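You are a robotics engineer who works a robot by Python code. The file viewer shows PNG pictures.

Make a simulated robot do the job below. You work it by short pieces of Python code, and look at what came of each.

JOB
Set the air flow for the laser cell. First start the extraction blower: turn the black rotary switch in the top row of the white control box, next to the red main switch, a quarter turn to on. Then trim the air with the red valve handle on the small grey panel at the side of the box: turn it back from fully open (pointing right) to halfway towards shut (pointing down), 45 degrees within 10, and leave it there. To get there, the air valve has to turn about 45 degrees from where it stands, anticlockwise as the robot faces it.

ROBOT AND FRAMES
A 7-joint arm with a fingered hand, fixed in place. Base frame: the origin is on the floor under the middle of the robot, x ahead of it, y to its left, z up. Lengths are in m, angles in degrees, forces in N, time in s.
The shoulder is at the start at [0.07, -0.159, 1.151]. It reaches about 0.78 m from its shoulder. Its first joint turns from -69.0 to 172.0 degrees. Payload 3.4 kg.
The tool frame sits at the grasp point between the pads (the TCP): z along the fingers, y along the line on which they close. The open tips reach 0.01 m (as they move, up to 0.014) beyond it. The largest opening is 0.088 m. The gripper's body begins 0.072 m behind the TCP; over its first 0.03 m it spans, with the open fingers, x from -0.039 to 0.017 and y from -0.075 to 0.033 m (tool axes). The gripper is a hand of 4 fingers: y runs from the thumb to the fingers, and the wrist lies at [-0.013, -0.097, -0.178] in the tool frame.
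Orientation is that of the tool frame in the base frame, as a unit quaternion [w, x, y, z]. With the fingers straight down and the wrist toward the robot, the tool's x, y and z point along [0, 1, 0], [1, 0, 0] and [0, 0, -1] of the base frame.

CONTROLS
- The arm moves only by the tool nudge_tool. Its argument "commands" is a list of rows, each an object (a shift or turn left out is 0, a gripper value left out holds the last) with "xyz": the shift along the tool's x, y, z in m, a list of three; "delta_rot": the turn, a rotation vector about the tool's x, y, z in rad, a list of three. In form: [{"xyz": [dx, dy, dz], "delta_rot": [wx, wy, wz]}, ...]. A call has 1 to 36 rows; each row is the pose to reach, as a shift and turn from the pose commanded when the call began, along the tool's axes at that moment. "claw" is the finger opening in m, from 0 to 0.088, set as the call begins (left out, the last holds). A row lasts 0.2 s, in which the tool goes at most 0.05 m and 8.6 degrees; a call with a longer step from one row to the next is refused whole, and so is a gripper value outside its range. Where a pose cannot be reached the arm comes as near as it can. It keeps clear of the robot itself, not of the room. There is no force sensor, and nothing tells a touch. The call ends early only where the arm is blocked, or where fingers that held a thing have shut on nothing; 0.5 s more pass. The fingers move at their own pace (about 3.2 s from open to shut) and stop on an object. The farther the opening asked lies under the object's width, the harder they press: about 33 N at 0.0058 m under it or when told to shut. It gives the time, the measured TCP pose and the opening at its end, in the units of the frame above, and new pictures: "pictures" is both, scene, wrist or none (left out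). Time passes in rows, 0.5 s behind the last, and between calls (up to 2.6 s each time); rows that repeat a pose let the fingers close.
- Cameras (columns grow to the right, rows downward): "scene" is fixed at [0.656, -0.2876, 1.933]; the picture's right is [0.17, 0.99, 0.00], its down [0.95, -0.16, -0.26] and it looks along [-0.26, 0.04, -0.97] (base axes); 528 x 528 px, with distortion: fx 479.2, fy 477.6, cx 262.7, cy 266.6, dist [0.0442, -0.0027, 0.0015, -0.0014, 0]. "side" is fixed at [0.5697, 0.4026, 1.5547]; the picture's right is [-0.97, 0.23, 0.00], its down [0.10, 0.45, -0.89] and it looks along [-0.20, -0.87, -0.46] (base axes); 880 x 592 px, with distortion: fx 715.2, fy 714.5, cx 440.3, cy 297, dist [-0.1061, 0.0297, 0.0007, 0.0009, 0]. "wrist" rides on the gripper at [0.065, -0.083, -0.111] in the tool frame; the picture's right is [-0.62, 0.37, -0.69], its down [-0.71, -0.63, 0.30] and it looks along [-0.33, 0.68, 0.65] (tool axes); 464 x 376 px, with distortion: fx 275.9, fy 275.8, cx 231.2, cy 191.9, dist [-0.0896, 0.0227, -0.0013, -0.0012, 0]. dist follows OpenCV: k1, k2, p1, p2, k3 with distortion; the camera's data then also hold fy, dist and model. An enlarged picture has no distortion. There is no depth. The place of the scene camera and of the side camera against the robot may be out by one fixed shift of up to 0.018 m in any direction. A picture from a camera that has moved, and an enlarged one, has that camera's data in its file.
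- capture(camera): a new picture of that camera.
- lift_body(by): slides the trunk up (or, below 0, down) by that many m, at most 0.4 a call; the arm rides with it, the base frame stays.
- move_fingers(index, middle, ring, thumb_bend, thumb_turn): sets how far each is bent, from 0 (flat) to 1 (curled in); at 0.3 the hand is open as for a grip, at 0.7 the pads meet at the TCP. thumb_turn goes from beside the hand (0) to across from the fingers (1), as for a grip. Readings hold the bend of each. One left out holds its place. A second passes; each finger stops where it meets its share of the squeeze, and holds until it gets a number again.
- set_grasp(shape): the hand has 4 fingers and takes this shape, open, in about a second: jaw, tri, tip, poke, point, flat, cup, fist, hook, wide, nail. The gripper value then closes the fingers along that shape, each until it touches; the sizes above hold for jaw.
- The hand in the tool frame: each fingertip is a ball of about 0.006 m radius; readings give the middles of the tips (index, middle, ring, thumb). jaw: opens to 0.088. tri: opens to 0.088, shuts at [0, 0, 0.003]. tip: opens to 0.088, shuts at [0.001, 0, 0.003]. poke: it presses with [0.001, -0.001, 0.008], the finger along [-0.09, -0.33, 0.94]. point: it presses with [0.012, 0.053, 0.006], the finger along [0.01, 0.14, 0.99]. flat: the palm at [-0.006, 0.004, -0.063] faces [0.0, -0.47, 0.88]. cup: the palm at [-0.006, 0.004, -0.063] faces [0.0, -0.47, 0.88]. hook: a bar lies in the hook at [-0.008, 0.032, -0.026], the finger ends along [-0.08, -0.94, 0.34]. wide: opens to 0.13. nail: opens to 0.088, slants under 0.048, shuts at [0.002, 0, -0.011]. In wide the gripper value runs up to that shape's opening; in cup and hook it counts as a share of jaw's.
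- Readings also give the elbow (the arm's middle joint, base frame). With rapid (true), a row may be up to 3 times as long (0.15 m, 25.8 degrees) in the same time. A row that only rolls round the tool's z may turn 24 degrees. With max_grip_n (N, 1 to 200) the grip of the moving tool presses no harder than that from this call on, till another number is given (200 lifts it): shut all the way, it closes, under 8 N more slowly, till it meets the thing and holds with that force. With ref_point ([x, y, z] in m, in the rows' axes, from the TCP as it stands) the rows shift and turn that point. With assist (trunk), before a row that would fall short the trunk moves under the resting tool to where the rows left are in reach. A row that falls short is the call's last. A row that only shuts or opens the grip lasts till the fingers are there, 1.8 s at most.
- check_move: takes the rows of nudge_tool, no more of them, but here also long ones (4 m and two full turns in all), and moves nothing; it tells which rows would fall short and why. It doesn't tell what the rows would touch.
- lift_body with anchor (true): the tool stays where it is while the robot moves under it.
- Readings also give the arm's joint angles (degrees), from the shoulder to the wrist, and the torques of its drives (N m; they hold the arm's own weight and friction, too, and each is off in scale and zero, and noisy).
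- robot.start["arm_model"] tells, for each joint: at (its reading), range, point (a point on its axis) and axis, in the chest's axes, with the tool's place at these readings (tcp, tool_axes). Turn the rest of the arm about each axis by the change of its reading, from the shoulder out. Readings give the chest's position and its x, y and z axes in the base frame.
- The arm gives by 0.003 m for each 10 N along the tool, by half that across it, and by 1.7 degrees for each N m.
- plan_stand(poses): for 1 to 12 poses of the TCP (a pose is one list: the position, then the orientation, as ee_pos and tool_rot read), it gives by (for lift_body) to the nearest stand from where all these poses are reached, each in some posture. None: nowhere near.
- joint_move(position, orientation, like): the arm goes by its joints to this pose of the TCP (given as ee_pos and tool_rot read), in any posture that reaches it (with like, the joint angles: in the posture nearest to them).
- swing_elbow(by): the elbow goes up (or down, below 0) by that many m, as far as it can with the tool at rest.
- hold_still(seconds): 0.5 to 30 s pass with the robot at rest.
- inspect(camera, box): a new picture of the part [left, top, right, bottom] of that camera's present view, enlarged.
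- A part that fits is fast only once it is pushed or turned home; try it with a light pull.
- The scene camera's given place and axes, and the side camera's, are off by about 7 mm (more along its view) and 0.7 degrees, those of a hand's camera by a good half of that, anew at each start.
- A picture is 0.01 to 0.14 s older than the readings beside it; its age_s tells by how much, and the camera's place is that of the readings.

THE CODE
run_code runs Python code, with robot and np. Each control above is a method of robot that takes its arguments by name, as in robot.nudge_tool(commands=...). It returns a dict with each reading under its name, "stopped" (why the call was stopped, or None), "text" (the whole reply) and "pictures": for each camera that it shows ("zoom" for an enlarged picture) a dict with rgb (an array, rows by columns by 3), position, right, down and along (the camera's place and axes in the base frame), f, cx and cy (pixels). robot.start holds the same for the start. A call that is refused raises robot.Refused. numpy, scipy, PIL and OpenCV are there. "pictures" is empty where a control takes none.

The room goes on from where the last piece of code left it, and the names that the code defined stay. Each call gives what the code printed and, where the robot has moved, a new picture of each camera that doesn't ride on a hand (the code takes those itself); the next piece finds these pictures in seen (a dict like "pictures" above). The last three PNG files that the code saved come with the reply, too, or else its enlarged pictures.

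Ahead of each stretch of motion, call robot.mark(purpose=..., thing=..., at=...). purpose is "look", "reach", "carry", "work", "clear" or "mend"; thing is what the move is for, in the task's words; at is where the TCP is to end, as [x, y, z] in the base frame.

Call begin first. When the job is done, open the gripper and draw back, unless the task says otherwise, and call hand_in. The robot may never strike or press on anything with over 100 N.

Request:
begin()

```text
The code runs in /workdir/runs/start0.
t: 0.0
ee_pos: [0.422, -0.3534, 1.317]
tool_rot: [-0.001, 0.707, 0.707, 0.001]
finger_gap: 0.0877
shape: jaw
bend: [0.3, 0.3, 0.3, 0.3, 0.97]
fingertips: [[0.0053, 0.0485, 0.0027], [-0.009, 0.0502, 0.0035], [-0.023, 0.0501, -0.0002], [0.0001, -0.0501, 0.0016]]
joint angles: [167.9, 63.4, 55.6, 80.2, -73.7, -95.9, 12.4]
joint torques: [5.51, -8.81, 4.13, -1.2, -0.03, 0.45, 0.01]
elbow: [0.1159, -0.3984, 1.291]
trunk travel left (down, up): [-0.773, 0.067]
chest position: [-0.0005, -0.0014, 1.1493]
chest axes: [[1.0, 0.0002, -0.0001], [-0.0002, 1.0, 0.0017], [0.0001, -0.0017, 1.0]]
at 0 s; pictures: scene, side
```

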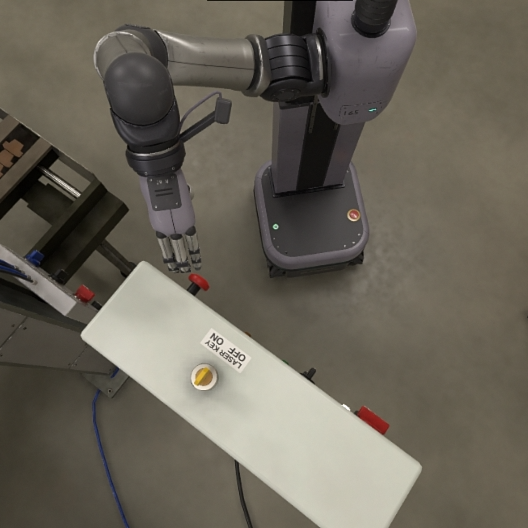

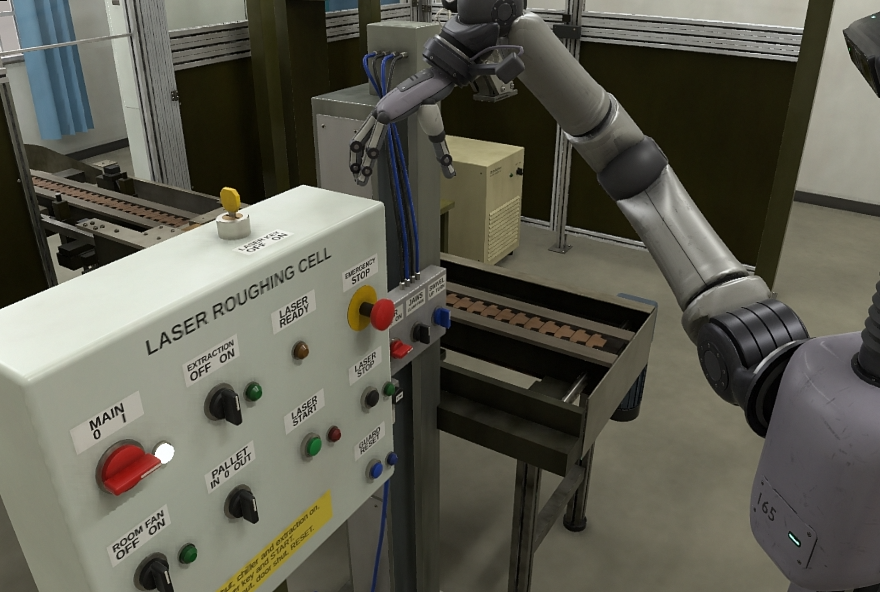

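```python
from PIL import Image
print(robot.start.keys())
print(robot.start['arm_model'])
for k,v in robot.start['pictures'].items():
    print(k,{a:b for a,b in v.items() if a!='rgb'})
z1=robot.inspect(camera='side',box=[170,330,290,450])
z2=robot.inspect(camera='side',box=[360,270,470,380])
z3=robot.inspect(camera='scene',box=[20,230,130,340])
```

```text
dict_keys(['stopped', 'text', 't', 'ee_pos', 'tool_rot', 'finger_gap', 'shape', 'bend', 'fingertips', 'joint angles', 'joint torques', 'elbow', 'trunk travel left (down, up)', 'chest position', 'chest axes', 'pictures', 'arm_model'])
{'at': [167.86, 63.36, 55.57, 80.23, -73.71, -95.93, 12.38], 'range': [[-66.0, 170.0], [-23.0, 147.0], [-147.0, 147.0], [2.0, 144.0], [-164.0, 164.0], [-115.0, 115.0], [-172.0, 172.0]], 'point': [[0.0699, -0.0901, 0.0004], [0.0699, -0.1568, 0.0006], [0.0778, -0.2317, 0.0375], [0.1165, -0.396, 0.1408], [0.1824, -0.4029, 0.2127], [0.3242, -0.3604, 0.3453], [0.3574, -0.3605, 0.3014]], 'axis': [[0.0, -1.0, 0.0017], [0.9777, -0.0004, -0.2102], [0.0943, -0.8931, 0.4399], [-0.7001, 0.2547, 0.667], [0.7135, 0.2139, 0.6672], [0.1702, -0.9766, 0.1312], [0.6023, -0.0022, -0.7983]], 'slides': [False, False, False, False, False, False, False], 'tcp': [0.4212, -0.3483, 0.1675], 'tool_axes': [[0.001, 1.0, -0.0021], [1.0, -0.001, 0.0006], [0.0006, -0.0021, -1.0]]}
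scene {'position': array([ 0.656 , -0.2876,  1.933 ]), 'right': array([0.1678, 0.9858, 0.    ]), 'down': array([ 0.9516, -0.1619, -0.2612]), 'along': array([-0.2575,  0.0438, -0.9653]), 'f': 479.2, 'cx': 262.7, 'cy': 266.6, 'fy': 477.6, 'dist': array([ 0.0442, -0.0027,  0.0015, -0.0014,  0.    ]), 'model': 'radial', 'age_s': 0.096}
wrist {'position': array([ 0.3385, -0.2883,  1.4272]), 'right': array([ 0.3681, -0.6209,  0.692 ]), 'down': array([-0.6302, -0.7139, -0.3054]), 'along': array([ 0.6837, -0.3237, -0.6541]), 'f': 275.9, 'cx': 231.2, 'cy': 191.9, 'fy': 275.8, 'dist': array([-0.0896,  0.0227, -0.0013, -0.0012,  0.    ]), 'model': 'radial', 'age_s': 0.104}
side {'position': array([0.5697, 0.4026, 1.5547]), 'right': array([-0.9741,  0.2262,  0.    ]), 'down': array([ 0.1036,  0.4464, -0.8888]), 'along': array([-0.201 , -0.8658, -0.4583]), 'f': 715.2, 'cx': 440.3, 'cy': 297.0, 'fy': 714.5, 'dist': array([-0.1061,  0.0297,  0.0007,  0.0009,  0.    ]), 'model': 'radial', 'age_s': 0.083}
at 0 s; pictures: 002_zoom.png, 003_zoom.png, 004_zoom.png
```

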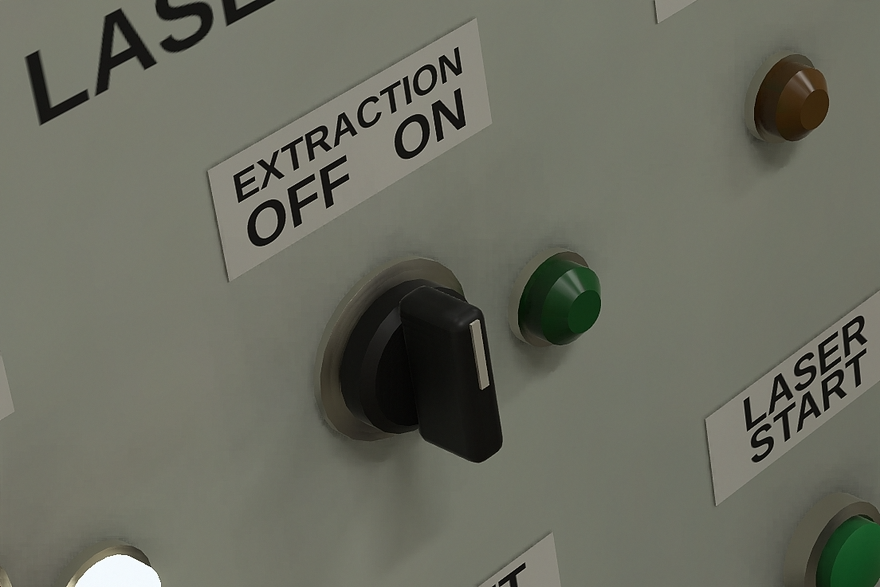

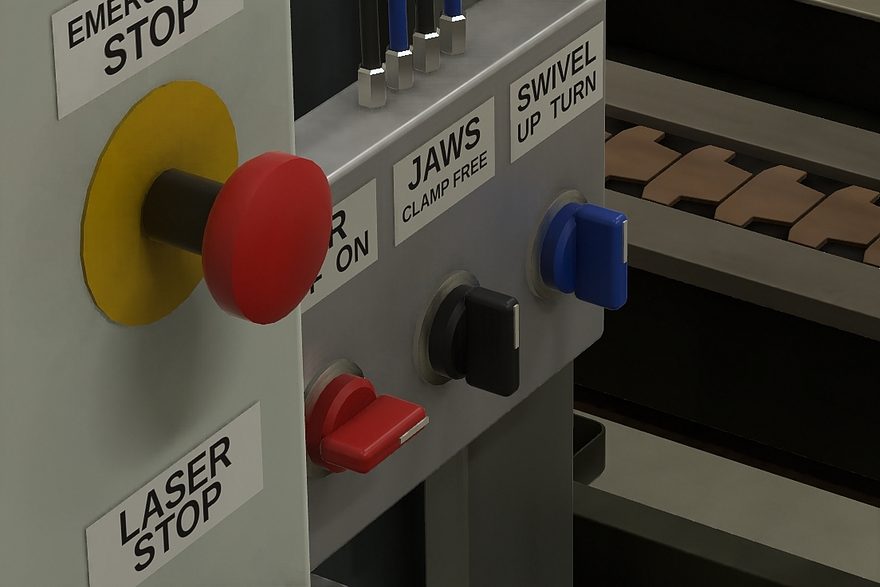

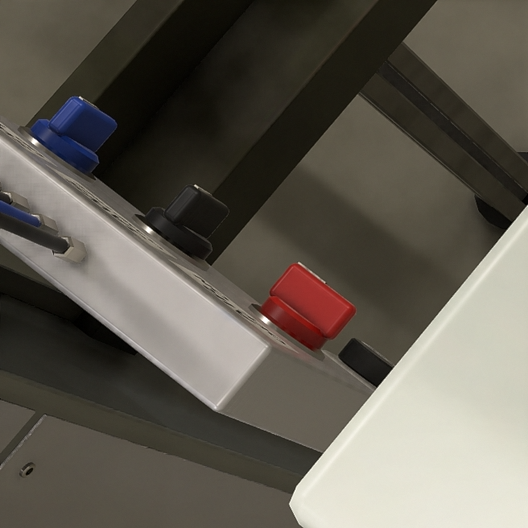

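```python
Z={}
def zoom(name,cam,box):
    r=robot.inspect(camera=cam,box=box); p=r['pictures']['zoom']; Z[name]=p
    Image.fromarray(p['rgb']).save(name+'.png')
    return p
Z['s_sw']=z1['pictures']['zoom'];Z['s_v']=z2['pictures']['zoom'];Z['t_v']=z3['pictures']['zoom']
print({a:b for a,b in Z['s_sw'].items() if a!='rgb'})
zoom('t_sw','scene',[280,345,340,405])
zoom('t_v2','scene',[60,268,112,320])
Image.fromarray(robot.start['pictures']['wrist']['rgb']).resize((928,752)).save('w0.png')
```

```text
{'position': array([0.5697, 0.4026, 1.5547]), 'right': array([-0.9741,  0.2262,  0.    ]), 'down': array([ 0.1036,  0.4464, -0.8888]), 'along': array([-0.201 , -0.8658, -0.4583]), 'f': 3411.4, 'cx': 1458.5, 'cy': -158.5, 'age_s': 0.083}
at 0 s; pictures: t_sw.png, t_v2.png, w0.png
```

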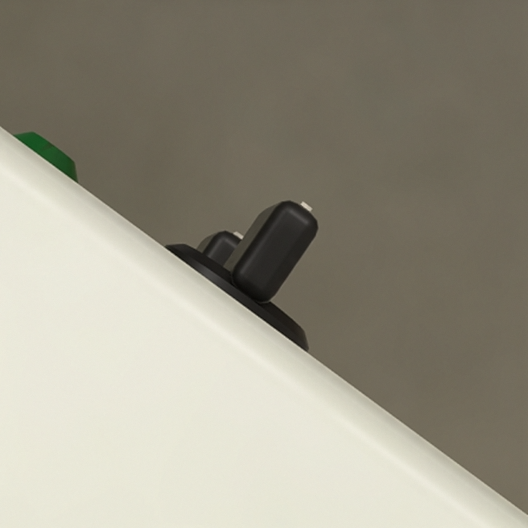

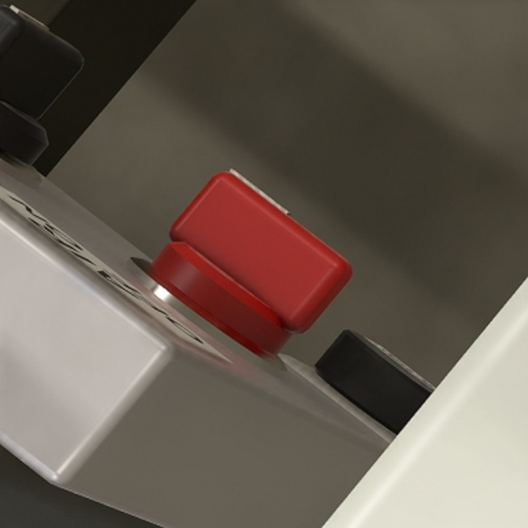

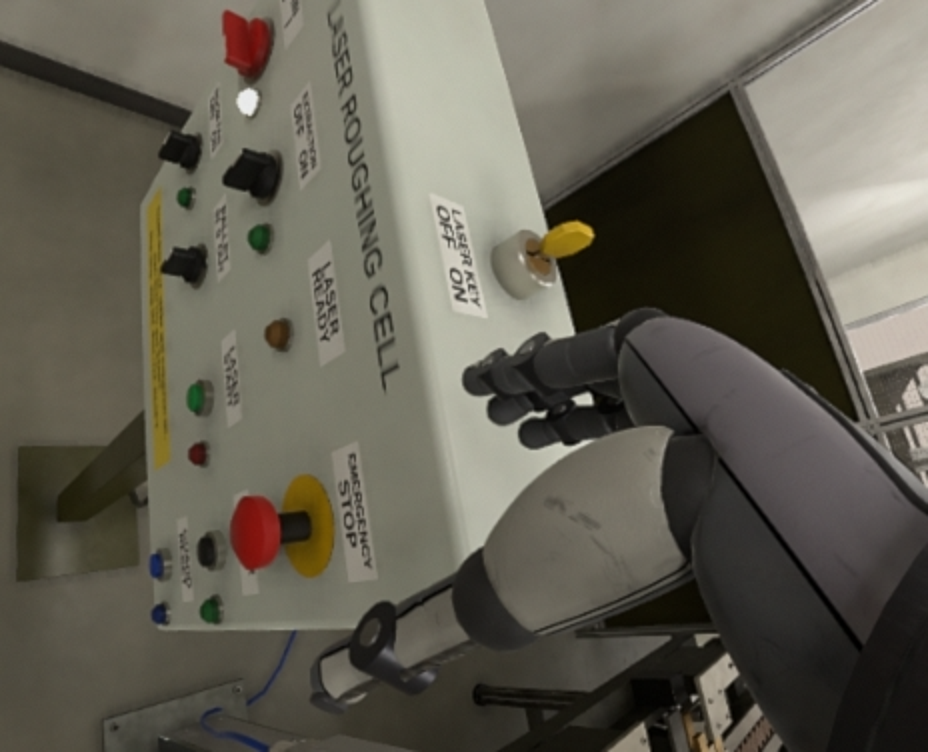

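```python
import cv2
from scipy.spatial.transform import Rotation as Rot
def ray(p,u,v):
    fy=p.get('fy',p['f'])
    if 'dist' in p:
        K=np.array([[p['f'],0,p['cx']],[0,fy,p['cy']],[0,0,1]])
        x,y=cv2.undistortPoints(np.array([[[u,v]]],float),K,np.array(p['dist']))[0,0]
    else:
        x=(u-p['cx'])/p['f'];y=(v-p['cy'])/fy
    d=p['right']*x+p['down']*y+p['along']
    return np.array(p['position']),d/np.linalg.norm(d)
def tri(*obs):
    A=np.zeros((3,3));b=np.zeros(3);rs=[ray(*o) for o in obs]
    for o,d in rs:
        M=np.eye(3)-np.outer(d,d);A+=M;b+=M@o
    X=np.linalg.solve(A,b)
    return X,[round(float(np.linalg.norm(np.cross(X-o,d))),4) for o,d in rs]
def proj(p,X):
    d=np.array(X)-p['position'];c=np.array([d@p['right'],d@p['down'],d@p['along']])
    fy=p.get('fy',p['f'])
    K=np.array([[p['f'],0,p['cx']],[0,fy,p['cy']],[0,0,1]])
    return cv2.projectPoints(c.reshape(1,3),np.zeros(3),np.zeros(3),K,np.array(p.get('dist',np.zeros(5))))[0][0,0]
np.set_printoptions(precision=4,suppress=True)
print('sw mark top',tri((Z['s_sw'],475,321),(Z['t_sw'],307,207)))
print('valve mark end',tri((Z['s_v'],427,420),(Z['t_v2'],231,171)))
print('valve mark mid',tri((Z['s_v'],402,440),(Z['t_v2'],290,213)))
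print('black mark top',tri((Z['s_v'],516,306),(Z['t_v'],211,195)))
print('blue mark top',tri((Z['s_v'],625,221),(Z['t_v'],96,105)))
zoom('w_sw','wrist',[95,60,165,130])
zoom('s_f','side',[335,110,475,200])
zoom('t_f','scene',[150,225,220,295])
```

```text
sw mark top (array([ 0.6313, -0.198 ,  1.1517]), [0.0037, 0.0037])
valve mark end (array([ 0.3697, -0.6304,  0.916 ]), [0.0096, 0.0096])
valve mark mid (array([ 0.3807, -0.6185,  0.9169]), [0.009, 0.009])
black mark top (array([ 0.3358, -0.6601,  0.9366]), [0.0074, 0.0074])
blue mark top (array([ 0.2864, -0.7081,  0.9376]), [0.0084, 0.0084])
at 0 s; pictures: w_sw.png, s_f.png, t_f.png
```

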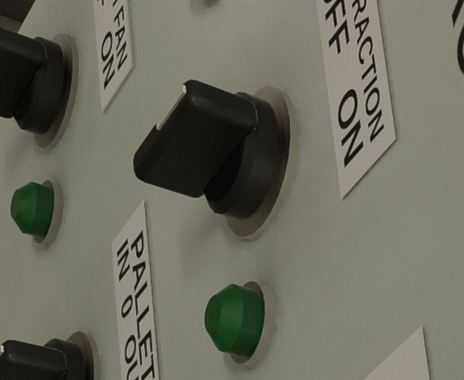

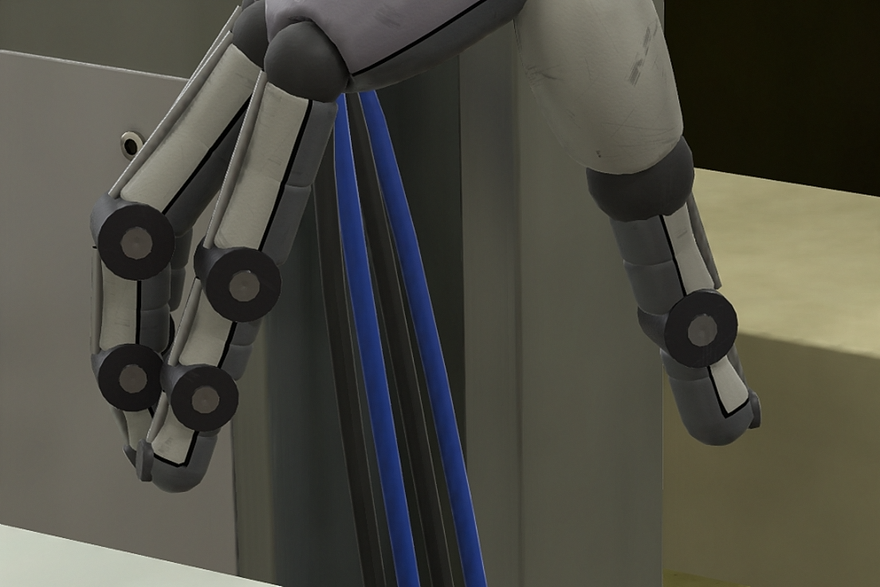

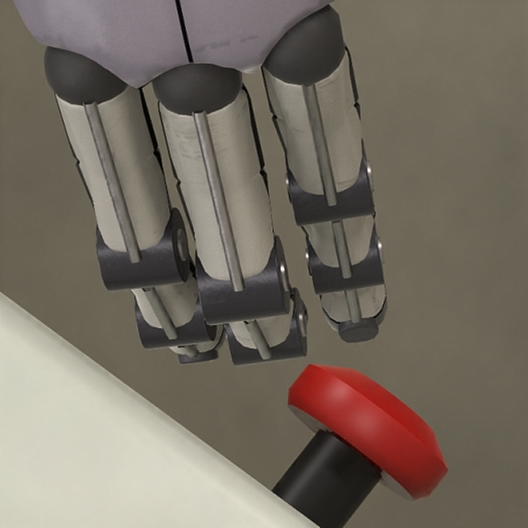

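```python
def Rq(q): return Rot.from_quat([q[1],q[2],q[3],q[0]]).as_matrix()
def qR(R):
    q=Rot.from_matrix(R).as_quat(); return [float(q[3]),float(q[0]),float(q[1]),float(q[2])]
S=robot.start
R0=Rq(S['tool_rot']);P0=np.array(S['ee_pos'])
tips0=[P0+R0@np.array(t) for t in S['fingertips']]
for t in tips0: print(t,proj(Z['s_f'],t),proj(Z['t_f'],t),2*proj(S['pictures']['wrist'],t))
print('sw',tri((Z['s_sw'],475,321),(Z['t_sw'],307,207),(Z['w_sw'],185,86)))
print('sw',tri((Z['s_sw'],475,321),(Z['w_sw'],185,86)))
print('sw',tri((Z['t_sw'],307,207),(Z['w_sw'],185,86)))
zoom('s_k','side',[200,175,320,265])
zoom('t_k','scene',[180,320,260,400])
zoom('w_k','wrist',[200,85,305,170])
```

```text
[ 0.4705 -0.3481  1.3143] [244.9495 433.0212] [337.404  285.1383] [485.2469 365.6842]
[ 0.4722 -0.3624  1.3135] [224.0286 414.1405] [259.713  308.4259] [510.3799 393.5709]
[ 0.4721 -0.3764  1.3171] [212.7196 371.4288] [177.8246 315.264 ] [541.8767 419.0894]
[ 0.3719 -0.3533  1.3154] [782.6165 380.5382] [ 238.6473 -218.0585] [348.6576 656.805 ]
sw (array([ 0.6296, -0.2008,  1.1445]), [0.0072, 0.0039, 0.0057])
sw (array([ 0.6316, -0.2038,  1.1425]), [0.0059, 0.0059])
sw (array([ 0.6276, -0.1993,  1.1385]), [0.0024, 0.0024])
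at 0 s; pictures: s_k.png, t_k.png, w_k.png
```

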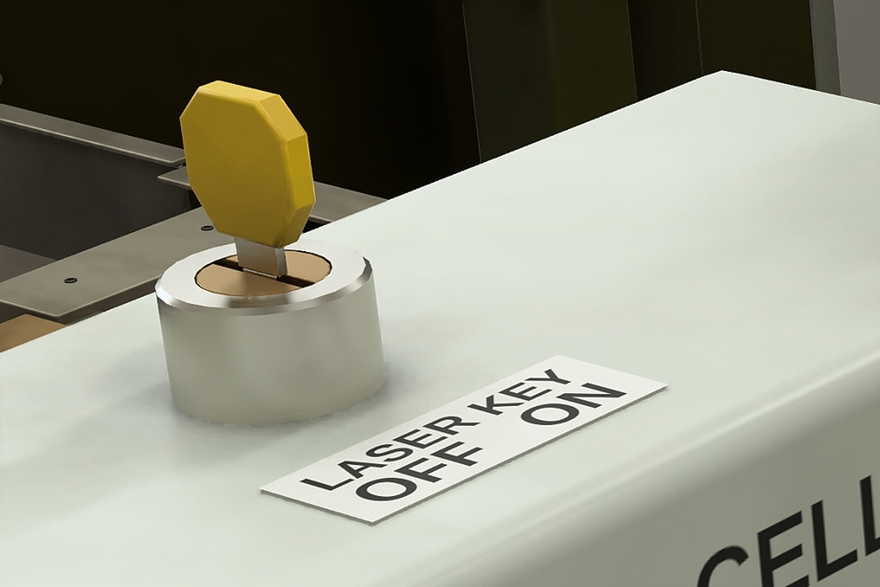

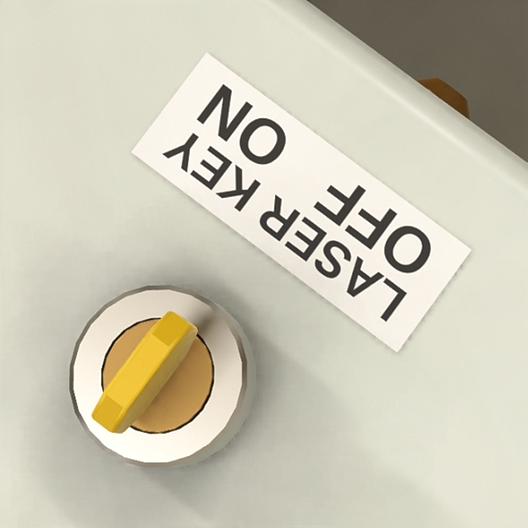

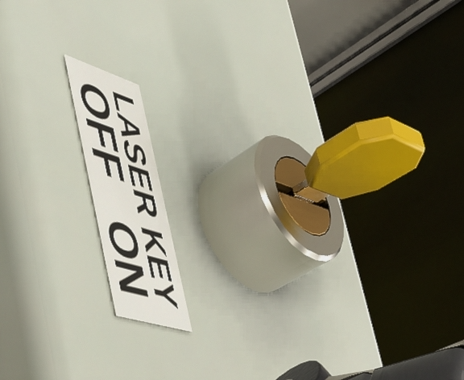

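```python
zoom('s_e','side',[260,235,410,345])
zoom('w_e','wrist',[105,205,205,300])
zoom('w_r','wrist',[110,35,230,190])
```

```text
at 0 s; pictures: s_e.png, w_e.png, w_r.png
```

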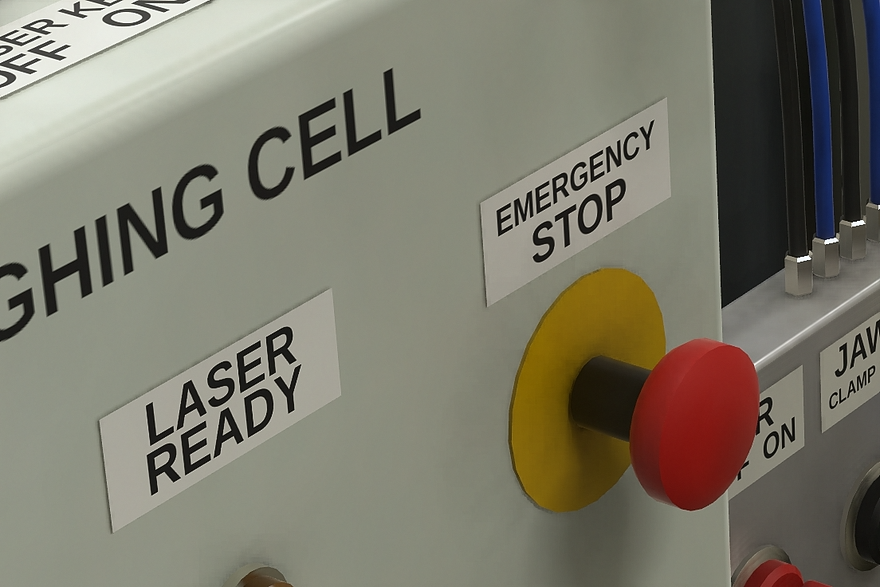

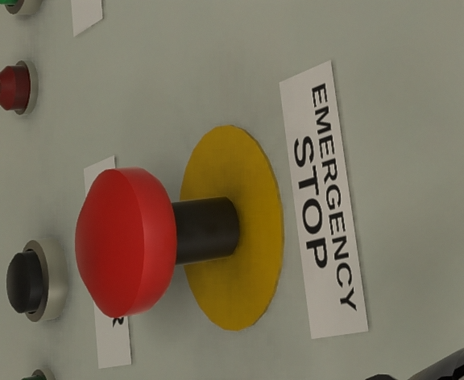

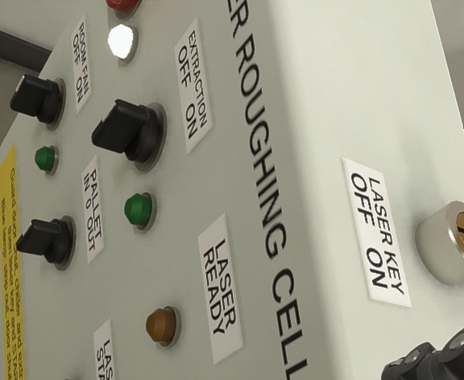

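```python
from scipy.optimize import least_squares
for k in Z:
    Z[k]['cam']={'s':'side','t':'scene','w':'wrist'}[k[0]]
OBS={
'kA':[('s_k',260,489),('t_k',398,352),('w_k',137,85)],
'kB':[('s_k',557,355),('t_k',132,152),('w_k',191,331)],
'kC':[('s_k',668,385),('t_k',207,53),('w_k',116,316)],
'kD':[('s_k',372,523),('t_k',472,249),('w_k',65,55)],
'xTL':[('s_sw',207,170),('w_r',195,17)],
'xTR':[('s_sw',476,17),('w_sw',397,139)],
'xBR':[('s_sw',492,124),('w_sw',343,198)],
'xBL':[('s_sw',228,282),('w_r',174,50)],
'eTL':[('s_e',480,203),('w_e',331,60)],
'eTR':[('s_e',666,97),('w_e',368,331)],
'eBR':[('s_e',670,196),('w_e',312,338)],
'eBL':[('s_e',487,307),('w_e',279,82)],
'rTL':[('s_e',99,419),('w_r',224,214)],
'rTR':[('s_e',331,288),('w_r',243,344)],
'rBR':[('s_e',341,395),('w_r',215,364)],
'rBL':[('s_e',112,533),('w_r',199,238)],
'swTop':[('s_sw',475,321),('t_sw',307,207),('w_sw',185,86)],
'swBot':[('s_sw',485,388),('w_sw',158,129)],
'vEnd':[('s_v',427,420),('t_v2',231,171)],
'vMid':[('s_v',402,440),('t_v2',290,213)],
'bTop':[('s_v',516,306),('t_v',196,187)],
'uTop':[('s_v',625,221),('t_v',82,98)],
}
KNOWN=[('s_f',177,463,tips0[0],0.001),('s_f',716,412,tips0[3],0.001),('t_f',354,305,tips0[0],0.0015)]
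cams=['scene','side','wrist']
def corr(p,x,cam=None):
    cam=cam or p['cam'];i=cams.index(cam)
    A=np.array([p['right'],p['down'],p['along']]).T
    U,_,Vt=np.linalg.svd(A);A=U@Vt
    q=dict(p);t=A@x[6*i:6*i+3]
    if cam!='wrist': t=t+x[18:21]
    B=A@Rot.from_rotvec(x[6*i+3:6*i+6]).as_matrix()
    q['position']=p['position']+t;q['right'],q['down'],q['along']=B.T
    return q
def pr(p,X):
    d=X-p['position'];z=d@p['along']
    return np.array([p['f']*(d@p['right'])/z+p['cx'],p['f']*(d@p['down'])/z+p['cy']]),z
def solve():
    names=list(OBS)
    X0=np.array([tri(*[(Z[a],u,v) for a,u,v in OBS[n]])[0] for n in names])
    def res(x):
        P=dict(zip(names,x[23:].reshape(-1,3)));r=[]
        C={k:corr(Z[k],x) for k in Z if 'cam' in Z[k]}
        for n in names:
            for a,u,v in OBS[n]:
                q,z=pr(C[a],P[n]); r+=list((q-[u,v])/(4 if n in('bTop','uTop') else 1.5))
        for a,u,v,X,s in KNOWN:
            q,z=pr(C[a],X); r+=list((q-[u,v])*z/C[a]['f']/s)
        for i in range(3):
            k=0.55 if i==2 else 1
            r+=list(x[6*i:6*i+3]/(np.array([.004,.004,.007])*k))+list(x[6*i+3:6*i+6]/(np.radians(.45)*k))
        r+=list(x[18:21]/.008)
        nn=np.array([np.cos(x[21]),np.sin(x[21]),0])
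        for n in names:
            if n[0] in 'xer' and len(n)==3: r.append((P[n]@nn-x[22])/.0003)
        for a in 'xer':
            r.append((P[a+'TL'][2]-P[a+'TR'][2])/.0003);r.append((P[a+'BL'][2]-P[a+'BR'][2])/.0003)
        for a in 'BCD': r.append((P['kA'][2]-P['k'+a][2])/.0003)
        return np.array(r)
    x0=np.r_[np.zeros(21),np.radians(-45),.6,X0.ravel()]
    s=least_squares(res,x0,x_scale=0.01)
    cov=np.linalg.inv(s.jac.T@s.jac);sd=np.sqrt(np.diag(cov))
    return s,dict(zip(names,s.x[23:].reshape(-1,3))),dict(zip(names,sd[23:].reshape(-1,3)))
s,P,SD=solve();XC=s.x
print(s.cost,len(s.fun));print(XC[:21].reshape(-1,3),np.degrees(XC[21]),XC[22])
for n in P: print(n,P[n],SD[n])
print(np.round(s.fun,1))
```

```text
13.088739343759766 146
[[-0.0005 -0.0003  0.0041]
 [-0.0042 -0.0026 -0.01  ]
 [ 0.001  -0.0012 -0.001 ]
 [ 0.004   0.0068 -0.004 ]
 [ 0.0017 -0.0027 -0.0027]
 [ 0.005   0.0022  0.0066]
 [-0.0068 -0.0014 -0.0001]] -45.11751084046766 0.6095836377530609
kA [ 0.6157 -0.3147  1.2605] [0.0015 0.0014 0.0012]
kB [ 0.5667 -0.3639  1.2606] [0.0012 0.0014 0.0012]
kC [ 0.5485 -0.3458  1.2606] [0.0011 0.0014 0.0011]
kD [ 0.5978 -0.2967  1.2605] [0.0014 0.0014 0.0012]
xTL [ 0.6664 -0.1965  1.1982] [0.0019 0.0018 0.0015]
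xTR [ 0.617  -0.2459  1.1982] [0.0015 0.0016 0.0015]
xBR [ 0.6171 -0.2458  1.1723] [0.0016 0.0016 0.0016]
xBL [ 0.6664 -0.1967  1.1722] [0.0019 0.0018 0.0017]
eTL [ 0.4969 -0.3655  1.1984] [0.0009 0.0015 0.0015]
eTR [ 0.4474 -0.4148  1.1984] [0.0009 0.0017 0.0015]
eBR [ 0.4475 -0.4147  1.1727] [0.0009 0.0017 0.0016]
eBL [ 0.4968 -0.3654  1.1726] [0.001  0.0015 0.0016]
rTL [ 0.5816 -0.2811  1.1983] [0.0013 0.0015 0.0014]
rTR [ 0.5325 -0.3298  1.1984] [0.0011 0.0015 0.0014]
rBR [ 0.5322 -0.3303  1.1724] [0.0011 0.0015 0.0016]
rBL [ 0.5817 -0.2811  1.1724] [0.0013 0.0015 0.0016]
swTop [ 0.622  -0.2014  1.1528] [0.0016 0.0017 0.0018]
swBot [ 0.622  -0.2021  1.1355] [0.0017 0.0018 0.0019]
vEnd [ 0.3613 -0.6345  0.9172] [0.0025 0.0049 0.0051]
vMid [ 0.3724 -0.6224  0.9181] [0.0024 0.0048 0.005 ]
bTop [ 0.3239 -0.6718  0.9341] [0.003  0.0058 0.0055]
uTop [ 0.2746 -0.72    0.9352] [0.0035 0.0065 0.0057]
[-0.4 -0.3  0.3 -0.6  0.2  0.3 -0.   0.2 -0.   0.1 -0.2  0.2  0.1  0.2
 -0.4  0.  -0.1 -0.3  0.2 -0.3 -0.1  0.5 -0.5 -0.1  0.2  0.3  1.8 -0.5
  0.2  0.3  0.2 -0.  -0.6 -0.1 -0.7  0.6  0.3 -0.1  0.3 -1.2  0.1  0.
  0.  -0.1  0.4  0.2  0.3 -0.2  0.   0.1 -0.2  0.1 -0.2 -0.1  0.2  0.
  0.3  0.1  0.7 -0.7 -0.4  0.2  0.2  0.7 -0.3  0.1 -0.6  0.6  0.1 -0.3
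 -0.6 -0.4 -0.2 -0.1 -0.  -0.1 -0.1  0.1  0.2  0.1  0.2 -0.1  0.6 -0.2
  0.1  0.4 -0.5  0.2 -0.  -0.3 -0.   0.  -0.  -0.   0.  -0.   0.   0.
 -0.3 -0.3 -0.1 -0.2  0.6 -0.4 -0.1 -0.1  0.6 -0.5 -0.3 -1.3  0.2 -0.3
 -0.1  0.5  0.9 -0.5  0.8 -1.2 -0.7  1.1  0.5  1.5 -0.9 -0.2 -0.  -0.3
  0.1 -0.   0.3  0.   0.1  0.2 -0.2  0.1 -0.3  0.   0.2 -0.2 -0.4 -0.
 -0.2 -0.2 -0.2 -0.4 -0.1  0. ]
at 0 s; pictures: none, as the robot has not moved
```

```python
th=XC[21];N=np.array([np.cos(th),np.sin(th),0]);U=np.array([0,0,1.]);RR=np.cross(N,U)
F=np.array([RR,U,N])  # rows: right, up, in
def pf(X): return F@np.array(X)
def fp(a): return F.T@np.array(a)
def C(k): return corr(Z[k],XC)
def hit(p,u,v,axis,val):
    o,d=ray(p,u,v);o=F@o;d=F@d
    return o+d*(val-o[axis])/d[axis]
for n in ['swTop','swBot','vEnd','vMid','bTop','uTop','eTR','kA']: print(n,pf(P[n]))
D=XC[22]
print('ring');ring=np.array([hit(C('s_sw'),u,v,2,D) for u,v in [(412,257),(317,385),(335,320),(370,275),(325,420),(350,437),(440,262)]]);print(ring)
A=np.c_[2*ring[:,:2],np.ones(len(ring))];c=np.linalg.lstsq(A,(ring[:,:2]**2).sum(1),rcond=None)[0];print(c[:2],np.sqrt(c[2]+c[0]**2+c[1]**2))
print('handle front',[hit(C('s_sw'),u,v,2,.583) for u,v in [(470,308),(492,458)]])
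print('handle top',[hit(C('t_sw'),u,v,1,1.154) for u,v in [(286,199),(322,224),(230,280),(266,305),(168,245),(308,345)]])
print('lamp',hit(C('s_sw'),584,312,2,D-.013))
SC=corr(S['pictures']['scene'],XC,'scene');SI=corr(S['pictures']['side'],XC,'side')
for nm,a,b in [('conv corner',(128,208),(657,304)),('box FR',(142,261),(383,203)),('box BR',(81,335),(303,185)),('box FL',(422,465),(22,380))]:
    X,e=tri((SC,*a),(SI,*b));print(nm,X,pf(X),e)
zoom('s_v2','side',[380,328,425,370])
zoom('s_low','side',[350,250,680,520])
zoom('s_main','side',[60,380,200,510])
```

```text
swTop [-0.2986  1.1528  0.5816]
swBot [-0.298   1.1355  0.5821]
vEnd [0.1917 0.9172 0.7045]
vMid [0.1753 0.9181 0.7038]
bTop [0.2446 0.9341 0.7045]
uTop [0.3135 0.9352 0.7039]
eTR [-0.0244  1.1984  0.6096]
kA [-0.2142  1.2605  0.6575]
ring
[[-0.2893  1.1529  0.6096]
 [-0.3176  1.1377  0.6096]
 [-0.3106  1.1496  0.6096]
 [-0.3004  1.1548  0.6096]
 [-0.3172  1.1286  0.6096]
 [-0.3119  1.1209  0.6096]
 [-0.2824  1.1478  0.6096]]
[-0.2977  1.1347] 0.02005850914181806
handle front [array([-0.2981,  1.1552,  0.583 ]), array([-0.2983,  1.1176,  0.583 ])]
handle top [array([-0.2947,  1.154 ,  0.5828]), array([-0.3024,  1.154 ,  0.5826]), array([-0.2946,  1.154 ,  0.6004]), array([-0.3023,  1.154 ,  0.6002]), array([-0.2822,  1.154 ,  0.6019]), array([-0.3123,  1.154 ,  0.6015])]
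lamp [-0.2569  1.1248  0.5966]
conv corner [ 0.1412 -0.4584  1.0459] [0.2234 1.0459 0.4244] [0.1142, 0.1142]
box FR [ 0.4355 -0.4325  1.2574] [-0.0034  1.2574  0.6137] [0.0001, 0.0001]
box BR [ 0.5287 -0.5248  1.2581] [-0.0043  1.2581  0.7449] [0.0002, 0.0002]
box FL [ 0.768  -0.0992  1.2583] [-0.4742  1.2583  0.6122] [0.0019, 0.0019]
at 0 s; pictures: s_v2.png, s_low.png, s_main.png
```

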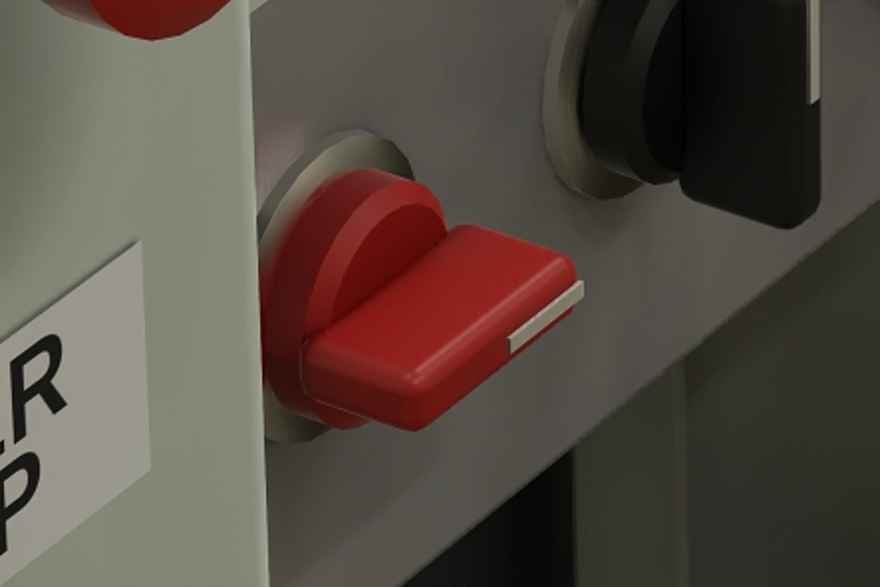

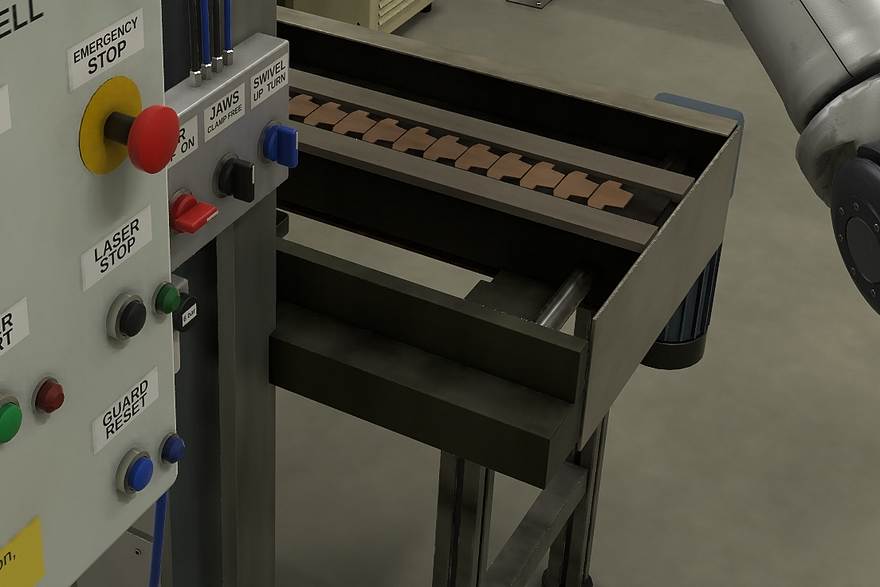

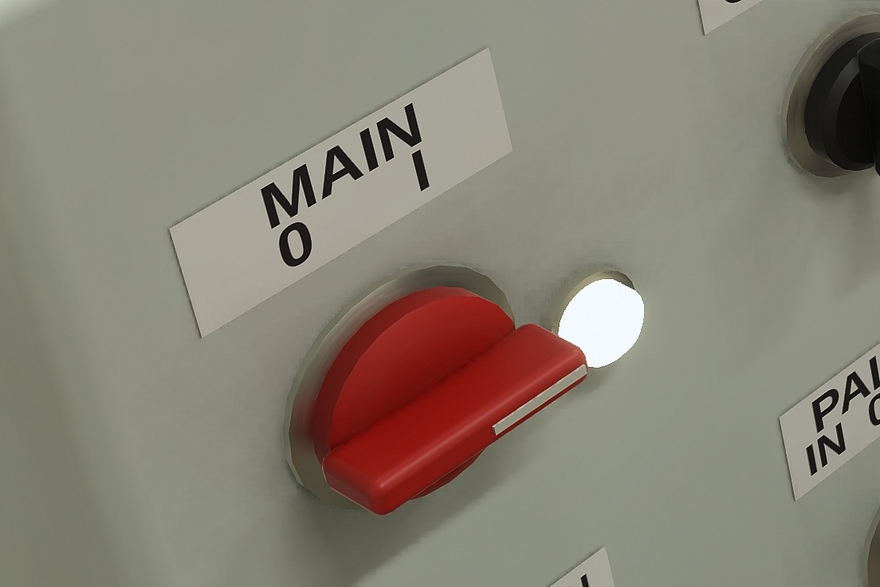

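```python
for a,b in [((128,208),(553,437)),((99,179),(593,316)),((103,186),(586,345))]:
    X,e=tri((SC,*a),(C('s_low'),*b));print(X,pf(X),e)
X,e=tri((C('t_v2'),395,358),(C('s_low'),190,315));print('gauge',pf(X),e)
AM=S['arm_model'];q0=np.array(AM['at']);RNG=np.array(AM['range'])
CH=np.array(S['chest position']);CA=np.array(S['chest axes']).T
def fk(q,lift=0,full=False):
    R=np.eye(3);t=np.zeros(3);pts=[]
    for i in range(7):
        a=np.array(AM['axis'][i]);a=a/np.linalg.norm(a);p=np.array(AM['point'][i])
        pts.append(R@p+t)
        Ri=Rot.from_rotvec(a*np.radians(q[i]-q0[i])).as_matrix()
        t=R@(p-Ri@p)+t;R=R@Ri
    c=CH+[0,0,lift]
    T=c+CA@(R@np.array(AM['tcp'])+t);Rt=CA@R@np.array(AM['tool_axes']).T
    return (T,Rt,[c+CA@p for p in pts]) if full else (T,Rt)
print(fk(q0,0,True))
def ik(p,R,qi,lift=0,w=0.0005,qref=None):
    qref=qi if qref is None else qref
    def f(q):
        T,Rt=fk(q,lift)
        return np.r_[(T-p)*100,Rot.from_matrix(Rt@R.T).as_rotvec()*30,(q-qref)*w]
    s=least_squares(f,np.clip(qi,RNG[:,0]+1.1,RNG[:,1]-1.1),bounds=(RNG[:,0]+1,RNG[:,1]-1))
    return s.x,np.linalg.norm(s.fun[:6])
def Rtool(phi):
    # phi: direction of tool y, clockwise from up as the robot faces the panel
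    y=U*np.cos(np.radians(phi))+RR*np.sin(np.radians(phi))
    return np.array([np.cross(y,N),y,N]).T
SW=fp([-0.298,1.135,0.588]);VA=fp([0.1745,0.918,0.711])
rng=np.random.default_rng(0)
for nm,p in [('sw',SW),('va',VA)]:
    for phi in [-90,-45,0,45,90,135,180]:
        sols=[]
        for k in range(8):
            qi=q0 if k==0 else rng.uniform(RNG[:,0],RNG[:,1])
            q,e=ik(p,Rtool(phi),qi,qref=RNG.mean(1))
            if e<0.05 and not any(np.abs(q-s_).max()<15 for s_ in sols): sols.append(q)
        print(nm,phi)
        for q in sols: print('   ',np.round(q),fk(q,0,True)[2][3])
```

```text
Traceback (most recent call last):
  File "code8", line 3, in <module>
    X,e=tri((SC,*a),(C('s_low'),*b));print(X,pf(X),e)
                     ~^^^^^^^^^
  File "code7", line 6, in C
    def C(k): return corr(Z[k],XC)
                     ~~~~^^^^^^^^^
  File "code6", line 32, in corr
    cam=cam or p['cam'];i=cams.index(cam)
               ~^^^^^^^
KeyError: 'cam'
at 0 s; pictures: none, as the robot has not moved
```

```python
def C(k): return corr(Z[k],XC,{'s':'side','t':'scene','w':'wrist'}[k[0]])
for a,b in [((128,208),(553,437)),((99,179),(593,316)),((103,186),(586,345))]:
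    X,e=tri((SC,*a),(C('s_low'),*b));print(X,pf(X),e)
X,e=tri((C('t_v2'),395,358),(C('s_low'),190,315));print('gauge',pf(X),e)
AM=S['arm_model'];q0=np.array(AM['at']);RNG=np.array(AM['range'])
CH=np.array(S['chest position']);CA=np.array(S['chest axes']).T
def fk(q,lift=0,full=False):
    R=np.eye(3);t=np.zeros(3);pts=[]
    for i in range(7):
        a=np.array(AM['axis'][i]);a=a/np.linalg.norm(a);p=np.array(AM['point'][i])
        pts.append(R@p+t)
        Ri=Rot.from_rotvec(a*np.radians(q[i]-q0[i])).as_matrix()
        t=R@(p-Ri@p)+t;R=R@Ri
    c=CH+[0,0,lift]
    T=c+CA@(R@np.array(AM['tcp'])+t);Rt=CA@R@np.array(AM['tool_axes']).T
    return (T,Rt,[c+CA@p for p in pts]) if full else (T,Rt)
print(fk(q0,0,True))
def ik(p,R,qi,lift=0,w=0.0005,qref=None):
    qref=qi if qref is None else qref
    def f(q):
        T,Rt=fk(q,lift)
        return np.r_[(T-p)*100,Rot.from_matrix(Rt@R.T).as_rotvec()*30,(q-qref)*w]
    s=least_squares(f,np.clip(qi,RNG[:,0]+1.1,RNG[:,1]-1.1),bounds=(RNG[:,0]+1,RNG[:,1]-1),max_nfev=80)
    return s.x,np.linalg.norm(s.fun[:6])
def Rtool(phi):
    # phi: direction of tool y, clockwise from up as the robot faces the panel
    y=U*np.cos(np.radians(phi))+RR*np.sin(np.radians(phi))
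    return np.array([np.cross(y,N),y,N]).T
SW=fp([-0.298,1.135,0.588]);VA=fp([0.1745,0.918,0.711])
rng=np.random.default_rng(0)
for nm,p in [('sw',SW),('va',VA)]:
    for phi in [-90,-45,0,45,90,135,180]:
        sols=[]
        for k in range(6):
            qi=q0 if k==0 else rng.uniform(RNG[:,0],RNG[:,1])
            q,e=ik(p,Rtool(phi),qi,qref=RNG.mean(1),w=.003)
            if e<0.1 and not any(np.abs(q-s_).max()<15 for s_ in sols): sols.append(q)
        print(nm,phi)
        for q in sols: print('   ',np.round(q),fk(q,0,True)[2][3])
```

```text
[ 0.0813 -0.5799  0.6753] [0.3517 0.6753 0.4683] [0.0097, 0.0097]
[ 0.0306 -0.6261  0.7663] [0.4201 0.7663 0.4652] [0.0077, 0.0077]
[ 0.035  -0.6262  0.7348] [0.4171 0.7348 0.4684] [0.0088, 0.0088]
gauge [0.1731 0.8221 0.72  ] [0.001, 0.001]
(array([ 0.4208, -0.3499,  1.3162]), array([[ 0.0008,  1.    ,  0.0005],
       [ 1.    , -0.0008, -0.0004],
       [-0.0004,  0.0005, -1.    ]]), [array([ 0.0694, -0.0915,  1.1495]), array([ 0.0694, -0.1582,  1.1496]), array([ 0.0774, -0.2331,  1.1864]), array([ 0.1161, -0.3976,  1.2894]), array([ 0.182 , -0.4046,  1.3613]), array([ 0.3238, -0.3623,  1.494 ]), array([ 0.357 , -0.3623,  1.4501])])
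sw -90
    [148.  -1.   1. 113.  12.  56. -97.] [ 0.2421 -0.154   1.3715]
    [ 73.  55. 110. 113.  -2.  64. 170.] [ 0.2464 -0.3723  1.1058]
sw -45
    [ 134.   -0.    4.  108. -163.  -91.  118.] [ 0.2902 -0.1542  1.3238]
    [124.  32.  31. 108. -10.  93. -94.] [ 0.2874 -0.2922  1.2662]
    [134.  -5.   1. 108.  20.  89. -58.] [ 0.289  -0.1338  1.3236]
sw 0
    [ 122.  -22.   -9.   91. -122.  -95.  163.] [ 0.306  -0.0574  1.2634]
    [ 48.  30. 128.  91. 108. -83.  80.] [ 0.271  -0.2779  0.9942]
sw 45
    [ 51.  10. 140.  72.  98. -98. 117.] [ 0.2992 -0.1879  0.9901]
    [115.  -4.  19.  72.  56. 114.   1.] [ 0.3338 -0.1315  1.2416]
sw 90
    [ 120.  -22.   -5.   61.  -73.  -90. -148.] [ 0.3098 -0.0556  1.2533]
sw 135
    [ 132.  -19.   -1.   68.  -56.  -71. -120.] [ 0.286  -0.067   1.3041]
    [109.  17.  66.  68.  56. 111.  60.] [ 0.3332 -0.2145  1.2293]
sw 180
    [146. -11.   5.  86. -61. -42. -82.] [ 0.2476 -0.1047  1.3605]
    [114.  31.  71.  86.  58.  92.  97.] [ 0.3041 -0.2809  1.2442]
va -90
    [137.  72. -41.  78. 108. -77. 112.] [ 0.1306 -0.4305  1.1838]
    [ 82.  38. -49.  78. -14. 106. -38.] [ 0.2709 -0.349   1.1041]
    [ 95. 107.  43.  78.  67. -47. 113.] [ 0.0104 -0.4318  1.1236]
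va -45
    [142. 103. -11.  67. -92.  76. -41.] [ 0.0491 -0.4293  1.0781]
    [  17.   18.  -98.   67.  -76.  -69. -156.] [ 0.1477 -0.2696  0.9035]
    [ 70.  39. -36.  67.  15. 111.  -0.] [ 0.2555 -0.3483  1.0582]
    [ 64.  84.  45.  67. 111. -91. 141.] [ 0.1048 -0.4342  1.1094]
    [ 80.  51. -22.  67. -12. 112. -15.] [ 0.2282 -0.3836  1.0945]
va 0
    [161. 116. -16.  66. -82.  82. -18.] [ 0.0534 -0.4071  1.02  ]
    [ 68.  32. -32.  66.  44. 102.  36.] [ 0.2737 -0.319   1.0423]
    [ 77.  61.   9.  66. -12. 110.   8.] [ 0.1984 -0.4008  1.09  ]
    [ -11.   30. -146.   66. -144.   51.   -4.] [ 0.0473 -0.313   0.9158]
va 45
    [165. 120. -11.  76. -60.  84.   0.] [ 0.0583 -0.3984  1.0039]
    [  65.   75.   52.   76.  163. -103. -156.] [ 0.15   -0.4217  1.0935]
va 90
    [160. 114.  -3.  90. -27.  84.  23.] [ 0.0567 -0.4131  1.0317]
    [91. 81. 39. 90.  1. 90. 50.] [ 0.1306 -0.4318  1.1288]
    [ 160.  115.   -2.   90.  152.  -84. -158.] [ 0.0549 -0.4111  1.0276]
    [  33.   -7. -104.   90.   73.   -8.  163.] [ 0.2295 -0.1539  0.9183]
va 135
    [ 110.   21.  -41.  100. -154.  -38.  -26.] [ 0.3147 -0.2776  1.2179]
    [100.  98.  49. 100.   9.  68.  63.] [ 0.0555 -0.4382  1.1282]
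    [145.  63. -24. 100.  22.  59.  97.] [ 0.1572 -0.4136  1.2277]
va 180
    [-29. 127. 137. 101. 163. -30.  -5.] [ 0.161  -0.3937  1.2727]
    [  76.  108.   75.  101. -157.  -33.  -93.] [ 0.011  -0.4331  1.1564]
    [ 60.   3. -86. 101. -13.  68. -67.] [ 0.3087 -0.2024  1.0085]
    [105. 112.  56. 101.  28.  37.  71.] [-0.0075 -0.426   1.1123]
at 0 s; pictures: none, as the robot has not moved
```

```python
from scipy.spatial.transform import Slerp
cmdP=P0.copy();cmdR=R0.copy()
def rows(poses,Pc=None,Rc=None):
    Pc=cmdP if Pc is None else Pc;Rc=cmdR if Rc is None else Rc
    return [{'xyz':[float(v) for v in Rc.T@(p-Pc)],'delta_rot':[float(v) for v in Rot.from_matrix(Rc.T@R).as_rotvec()]} for p,R in poses]
print(pf(P0))
for ph0 in (-90,90):
    poses=[(fp([-0.16,1.26,0.48]),Slerp([0,1],Rot.from_matrix([R0,Rtool(ph0)]))(0.5).as_matrix()),(SW-0.07*N,Rtool(ph0)),(SW,Rtool(ph0))]+[(SW,Rtool(ph0+a)) for a in (30,60,80,95)]+[(SW-0.07*N,Rtool(ph0+90)),(fp([0.05,1.0,0.5]),Rtool(ph0+90)),(VA-0.1*N,Rtool(ph0+90)),(VA,Rtool(ph0+90)),(VA,Rtool(ph0+45))]
    r=robot.check_move(commands=rows(poses));print(ph0,r)
for ph0 in (-90,90):
    print(robot.plan_stand(poses=[list(map(float,p))+qR(Rtool(a)) for p,a in [(SW,ph0),(SW,ph0+45),(SW,ph0+95),(VA,ph0+90),(VA,ph0+40)]])['text'])
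```

```text
[-0.0496  1.317   0.5482]
-90 {'stopped': None, 'text': 'would fall short: row 3, 4, 9, 10, 11, 12 (row 3: joint 5 at its end (1 is at the shoulder); short by 0.027 m and 0.0 degrees; another posture of the arm reaches the last pose; with assist the robot looks for a place from which the rows are in reach)\nfingertips at the last pose, as now bent (base frame): [[0.406, -0.6, 0.95], [0.4, -0.607, 0.96], [0.391, -0.612, 0.97], [0.353, -0.652, 0.883]]', 'would fall short': 'row 3, 4, 9, 10, 11, 12 (row 3: joint 5 at its end (1 is at the shoulder); short by 0.027 m and 0.0 degrees; another posture of the arm reaches the last pose; with assist the robot looks for a place from which the rows are in reach)', 'fingertips at the last pose, as now bent (base frame)': [[0.406, -0.6, 0.95], [0.4, -0.607, 0.96], [0.391, -0.612, 0.97], [0.353, -0.652, 0.883]], 'pictures': {}}
90 {'stopped': None, 'text': 'would fall short: row 2, 3, 4, 5, 9, 10 (row 2: joint 6, 7 at its end (1 is at the shoulder); short by 0.12 m and 47.0 degrees; another posture of the arm reaches the last pose; with assist the robot looks for a place from which the rows are in reach)\nfingertips at the last pose, as now bent (base frame): [[0.352, -0.654, 0.888], [0.359, -0.649, 0.877], [0.364, -0.639, 0.867], [0.403, -0.602, 0.954]]', 'would fall short': 'row 2, 3, 4, 5, 9, 10 (row 2: joint 6, 7 at its end (1 is at the shoulder); short by 0.12 m and 47.0 degrees; another posture of the arm reaches the last pose; with assist the robot looks for a place from which the rows are in reach)', 'fingertips at the last pose, as now bent (base frame)': [[0.352, -0.654, 0.888], [0.359, -0.649, 0.877], [0.364, -0.639, 0.867], [0.403, -0.602, 0.954]], 'pictures': {}}
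by: -0.1
by: 0.0
at 0 s; pictures: scene, side
```

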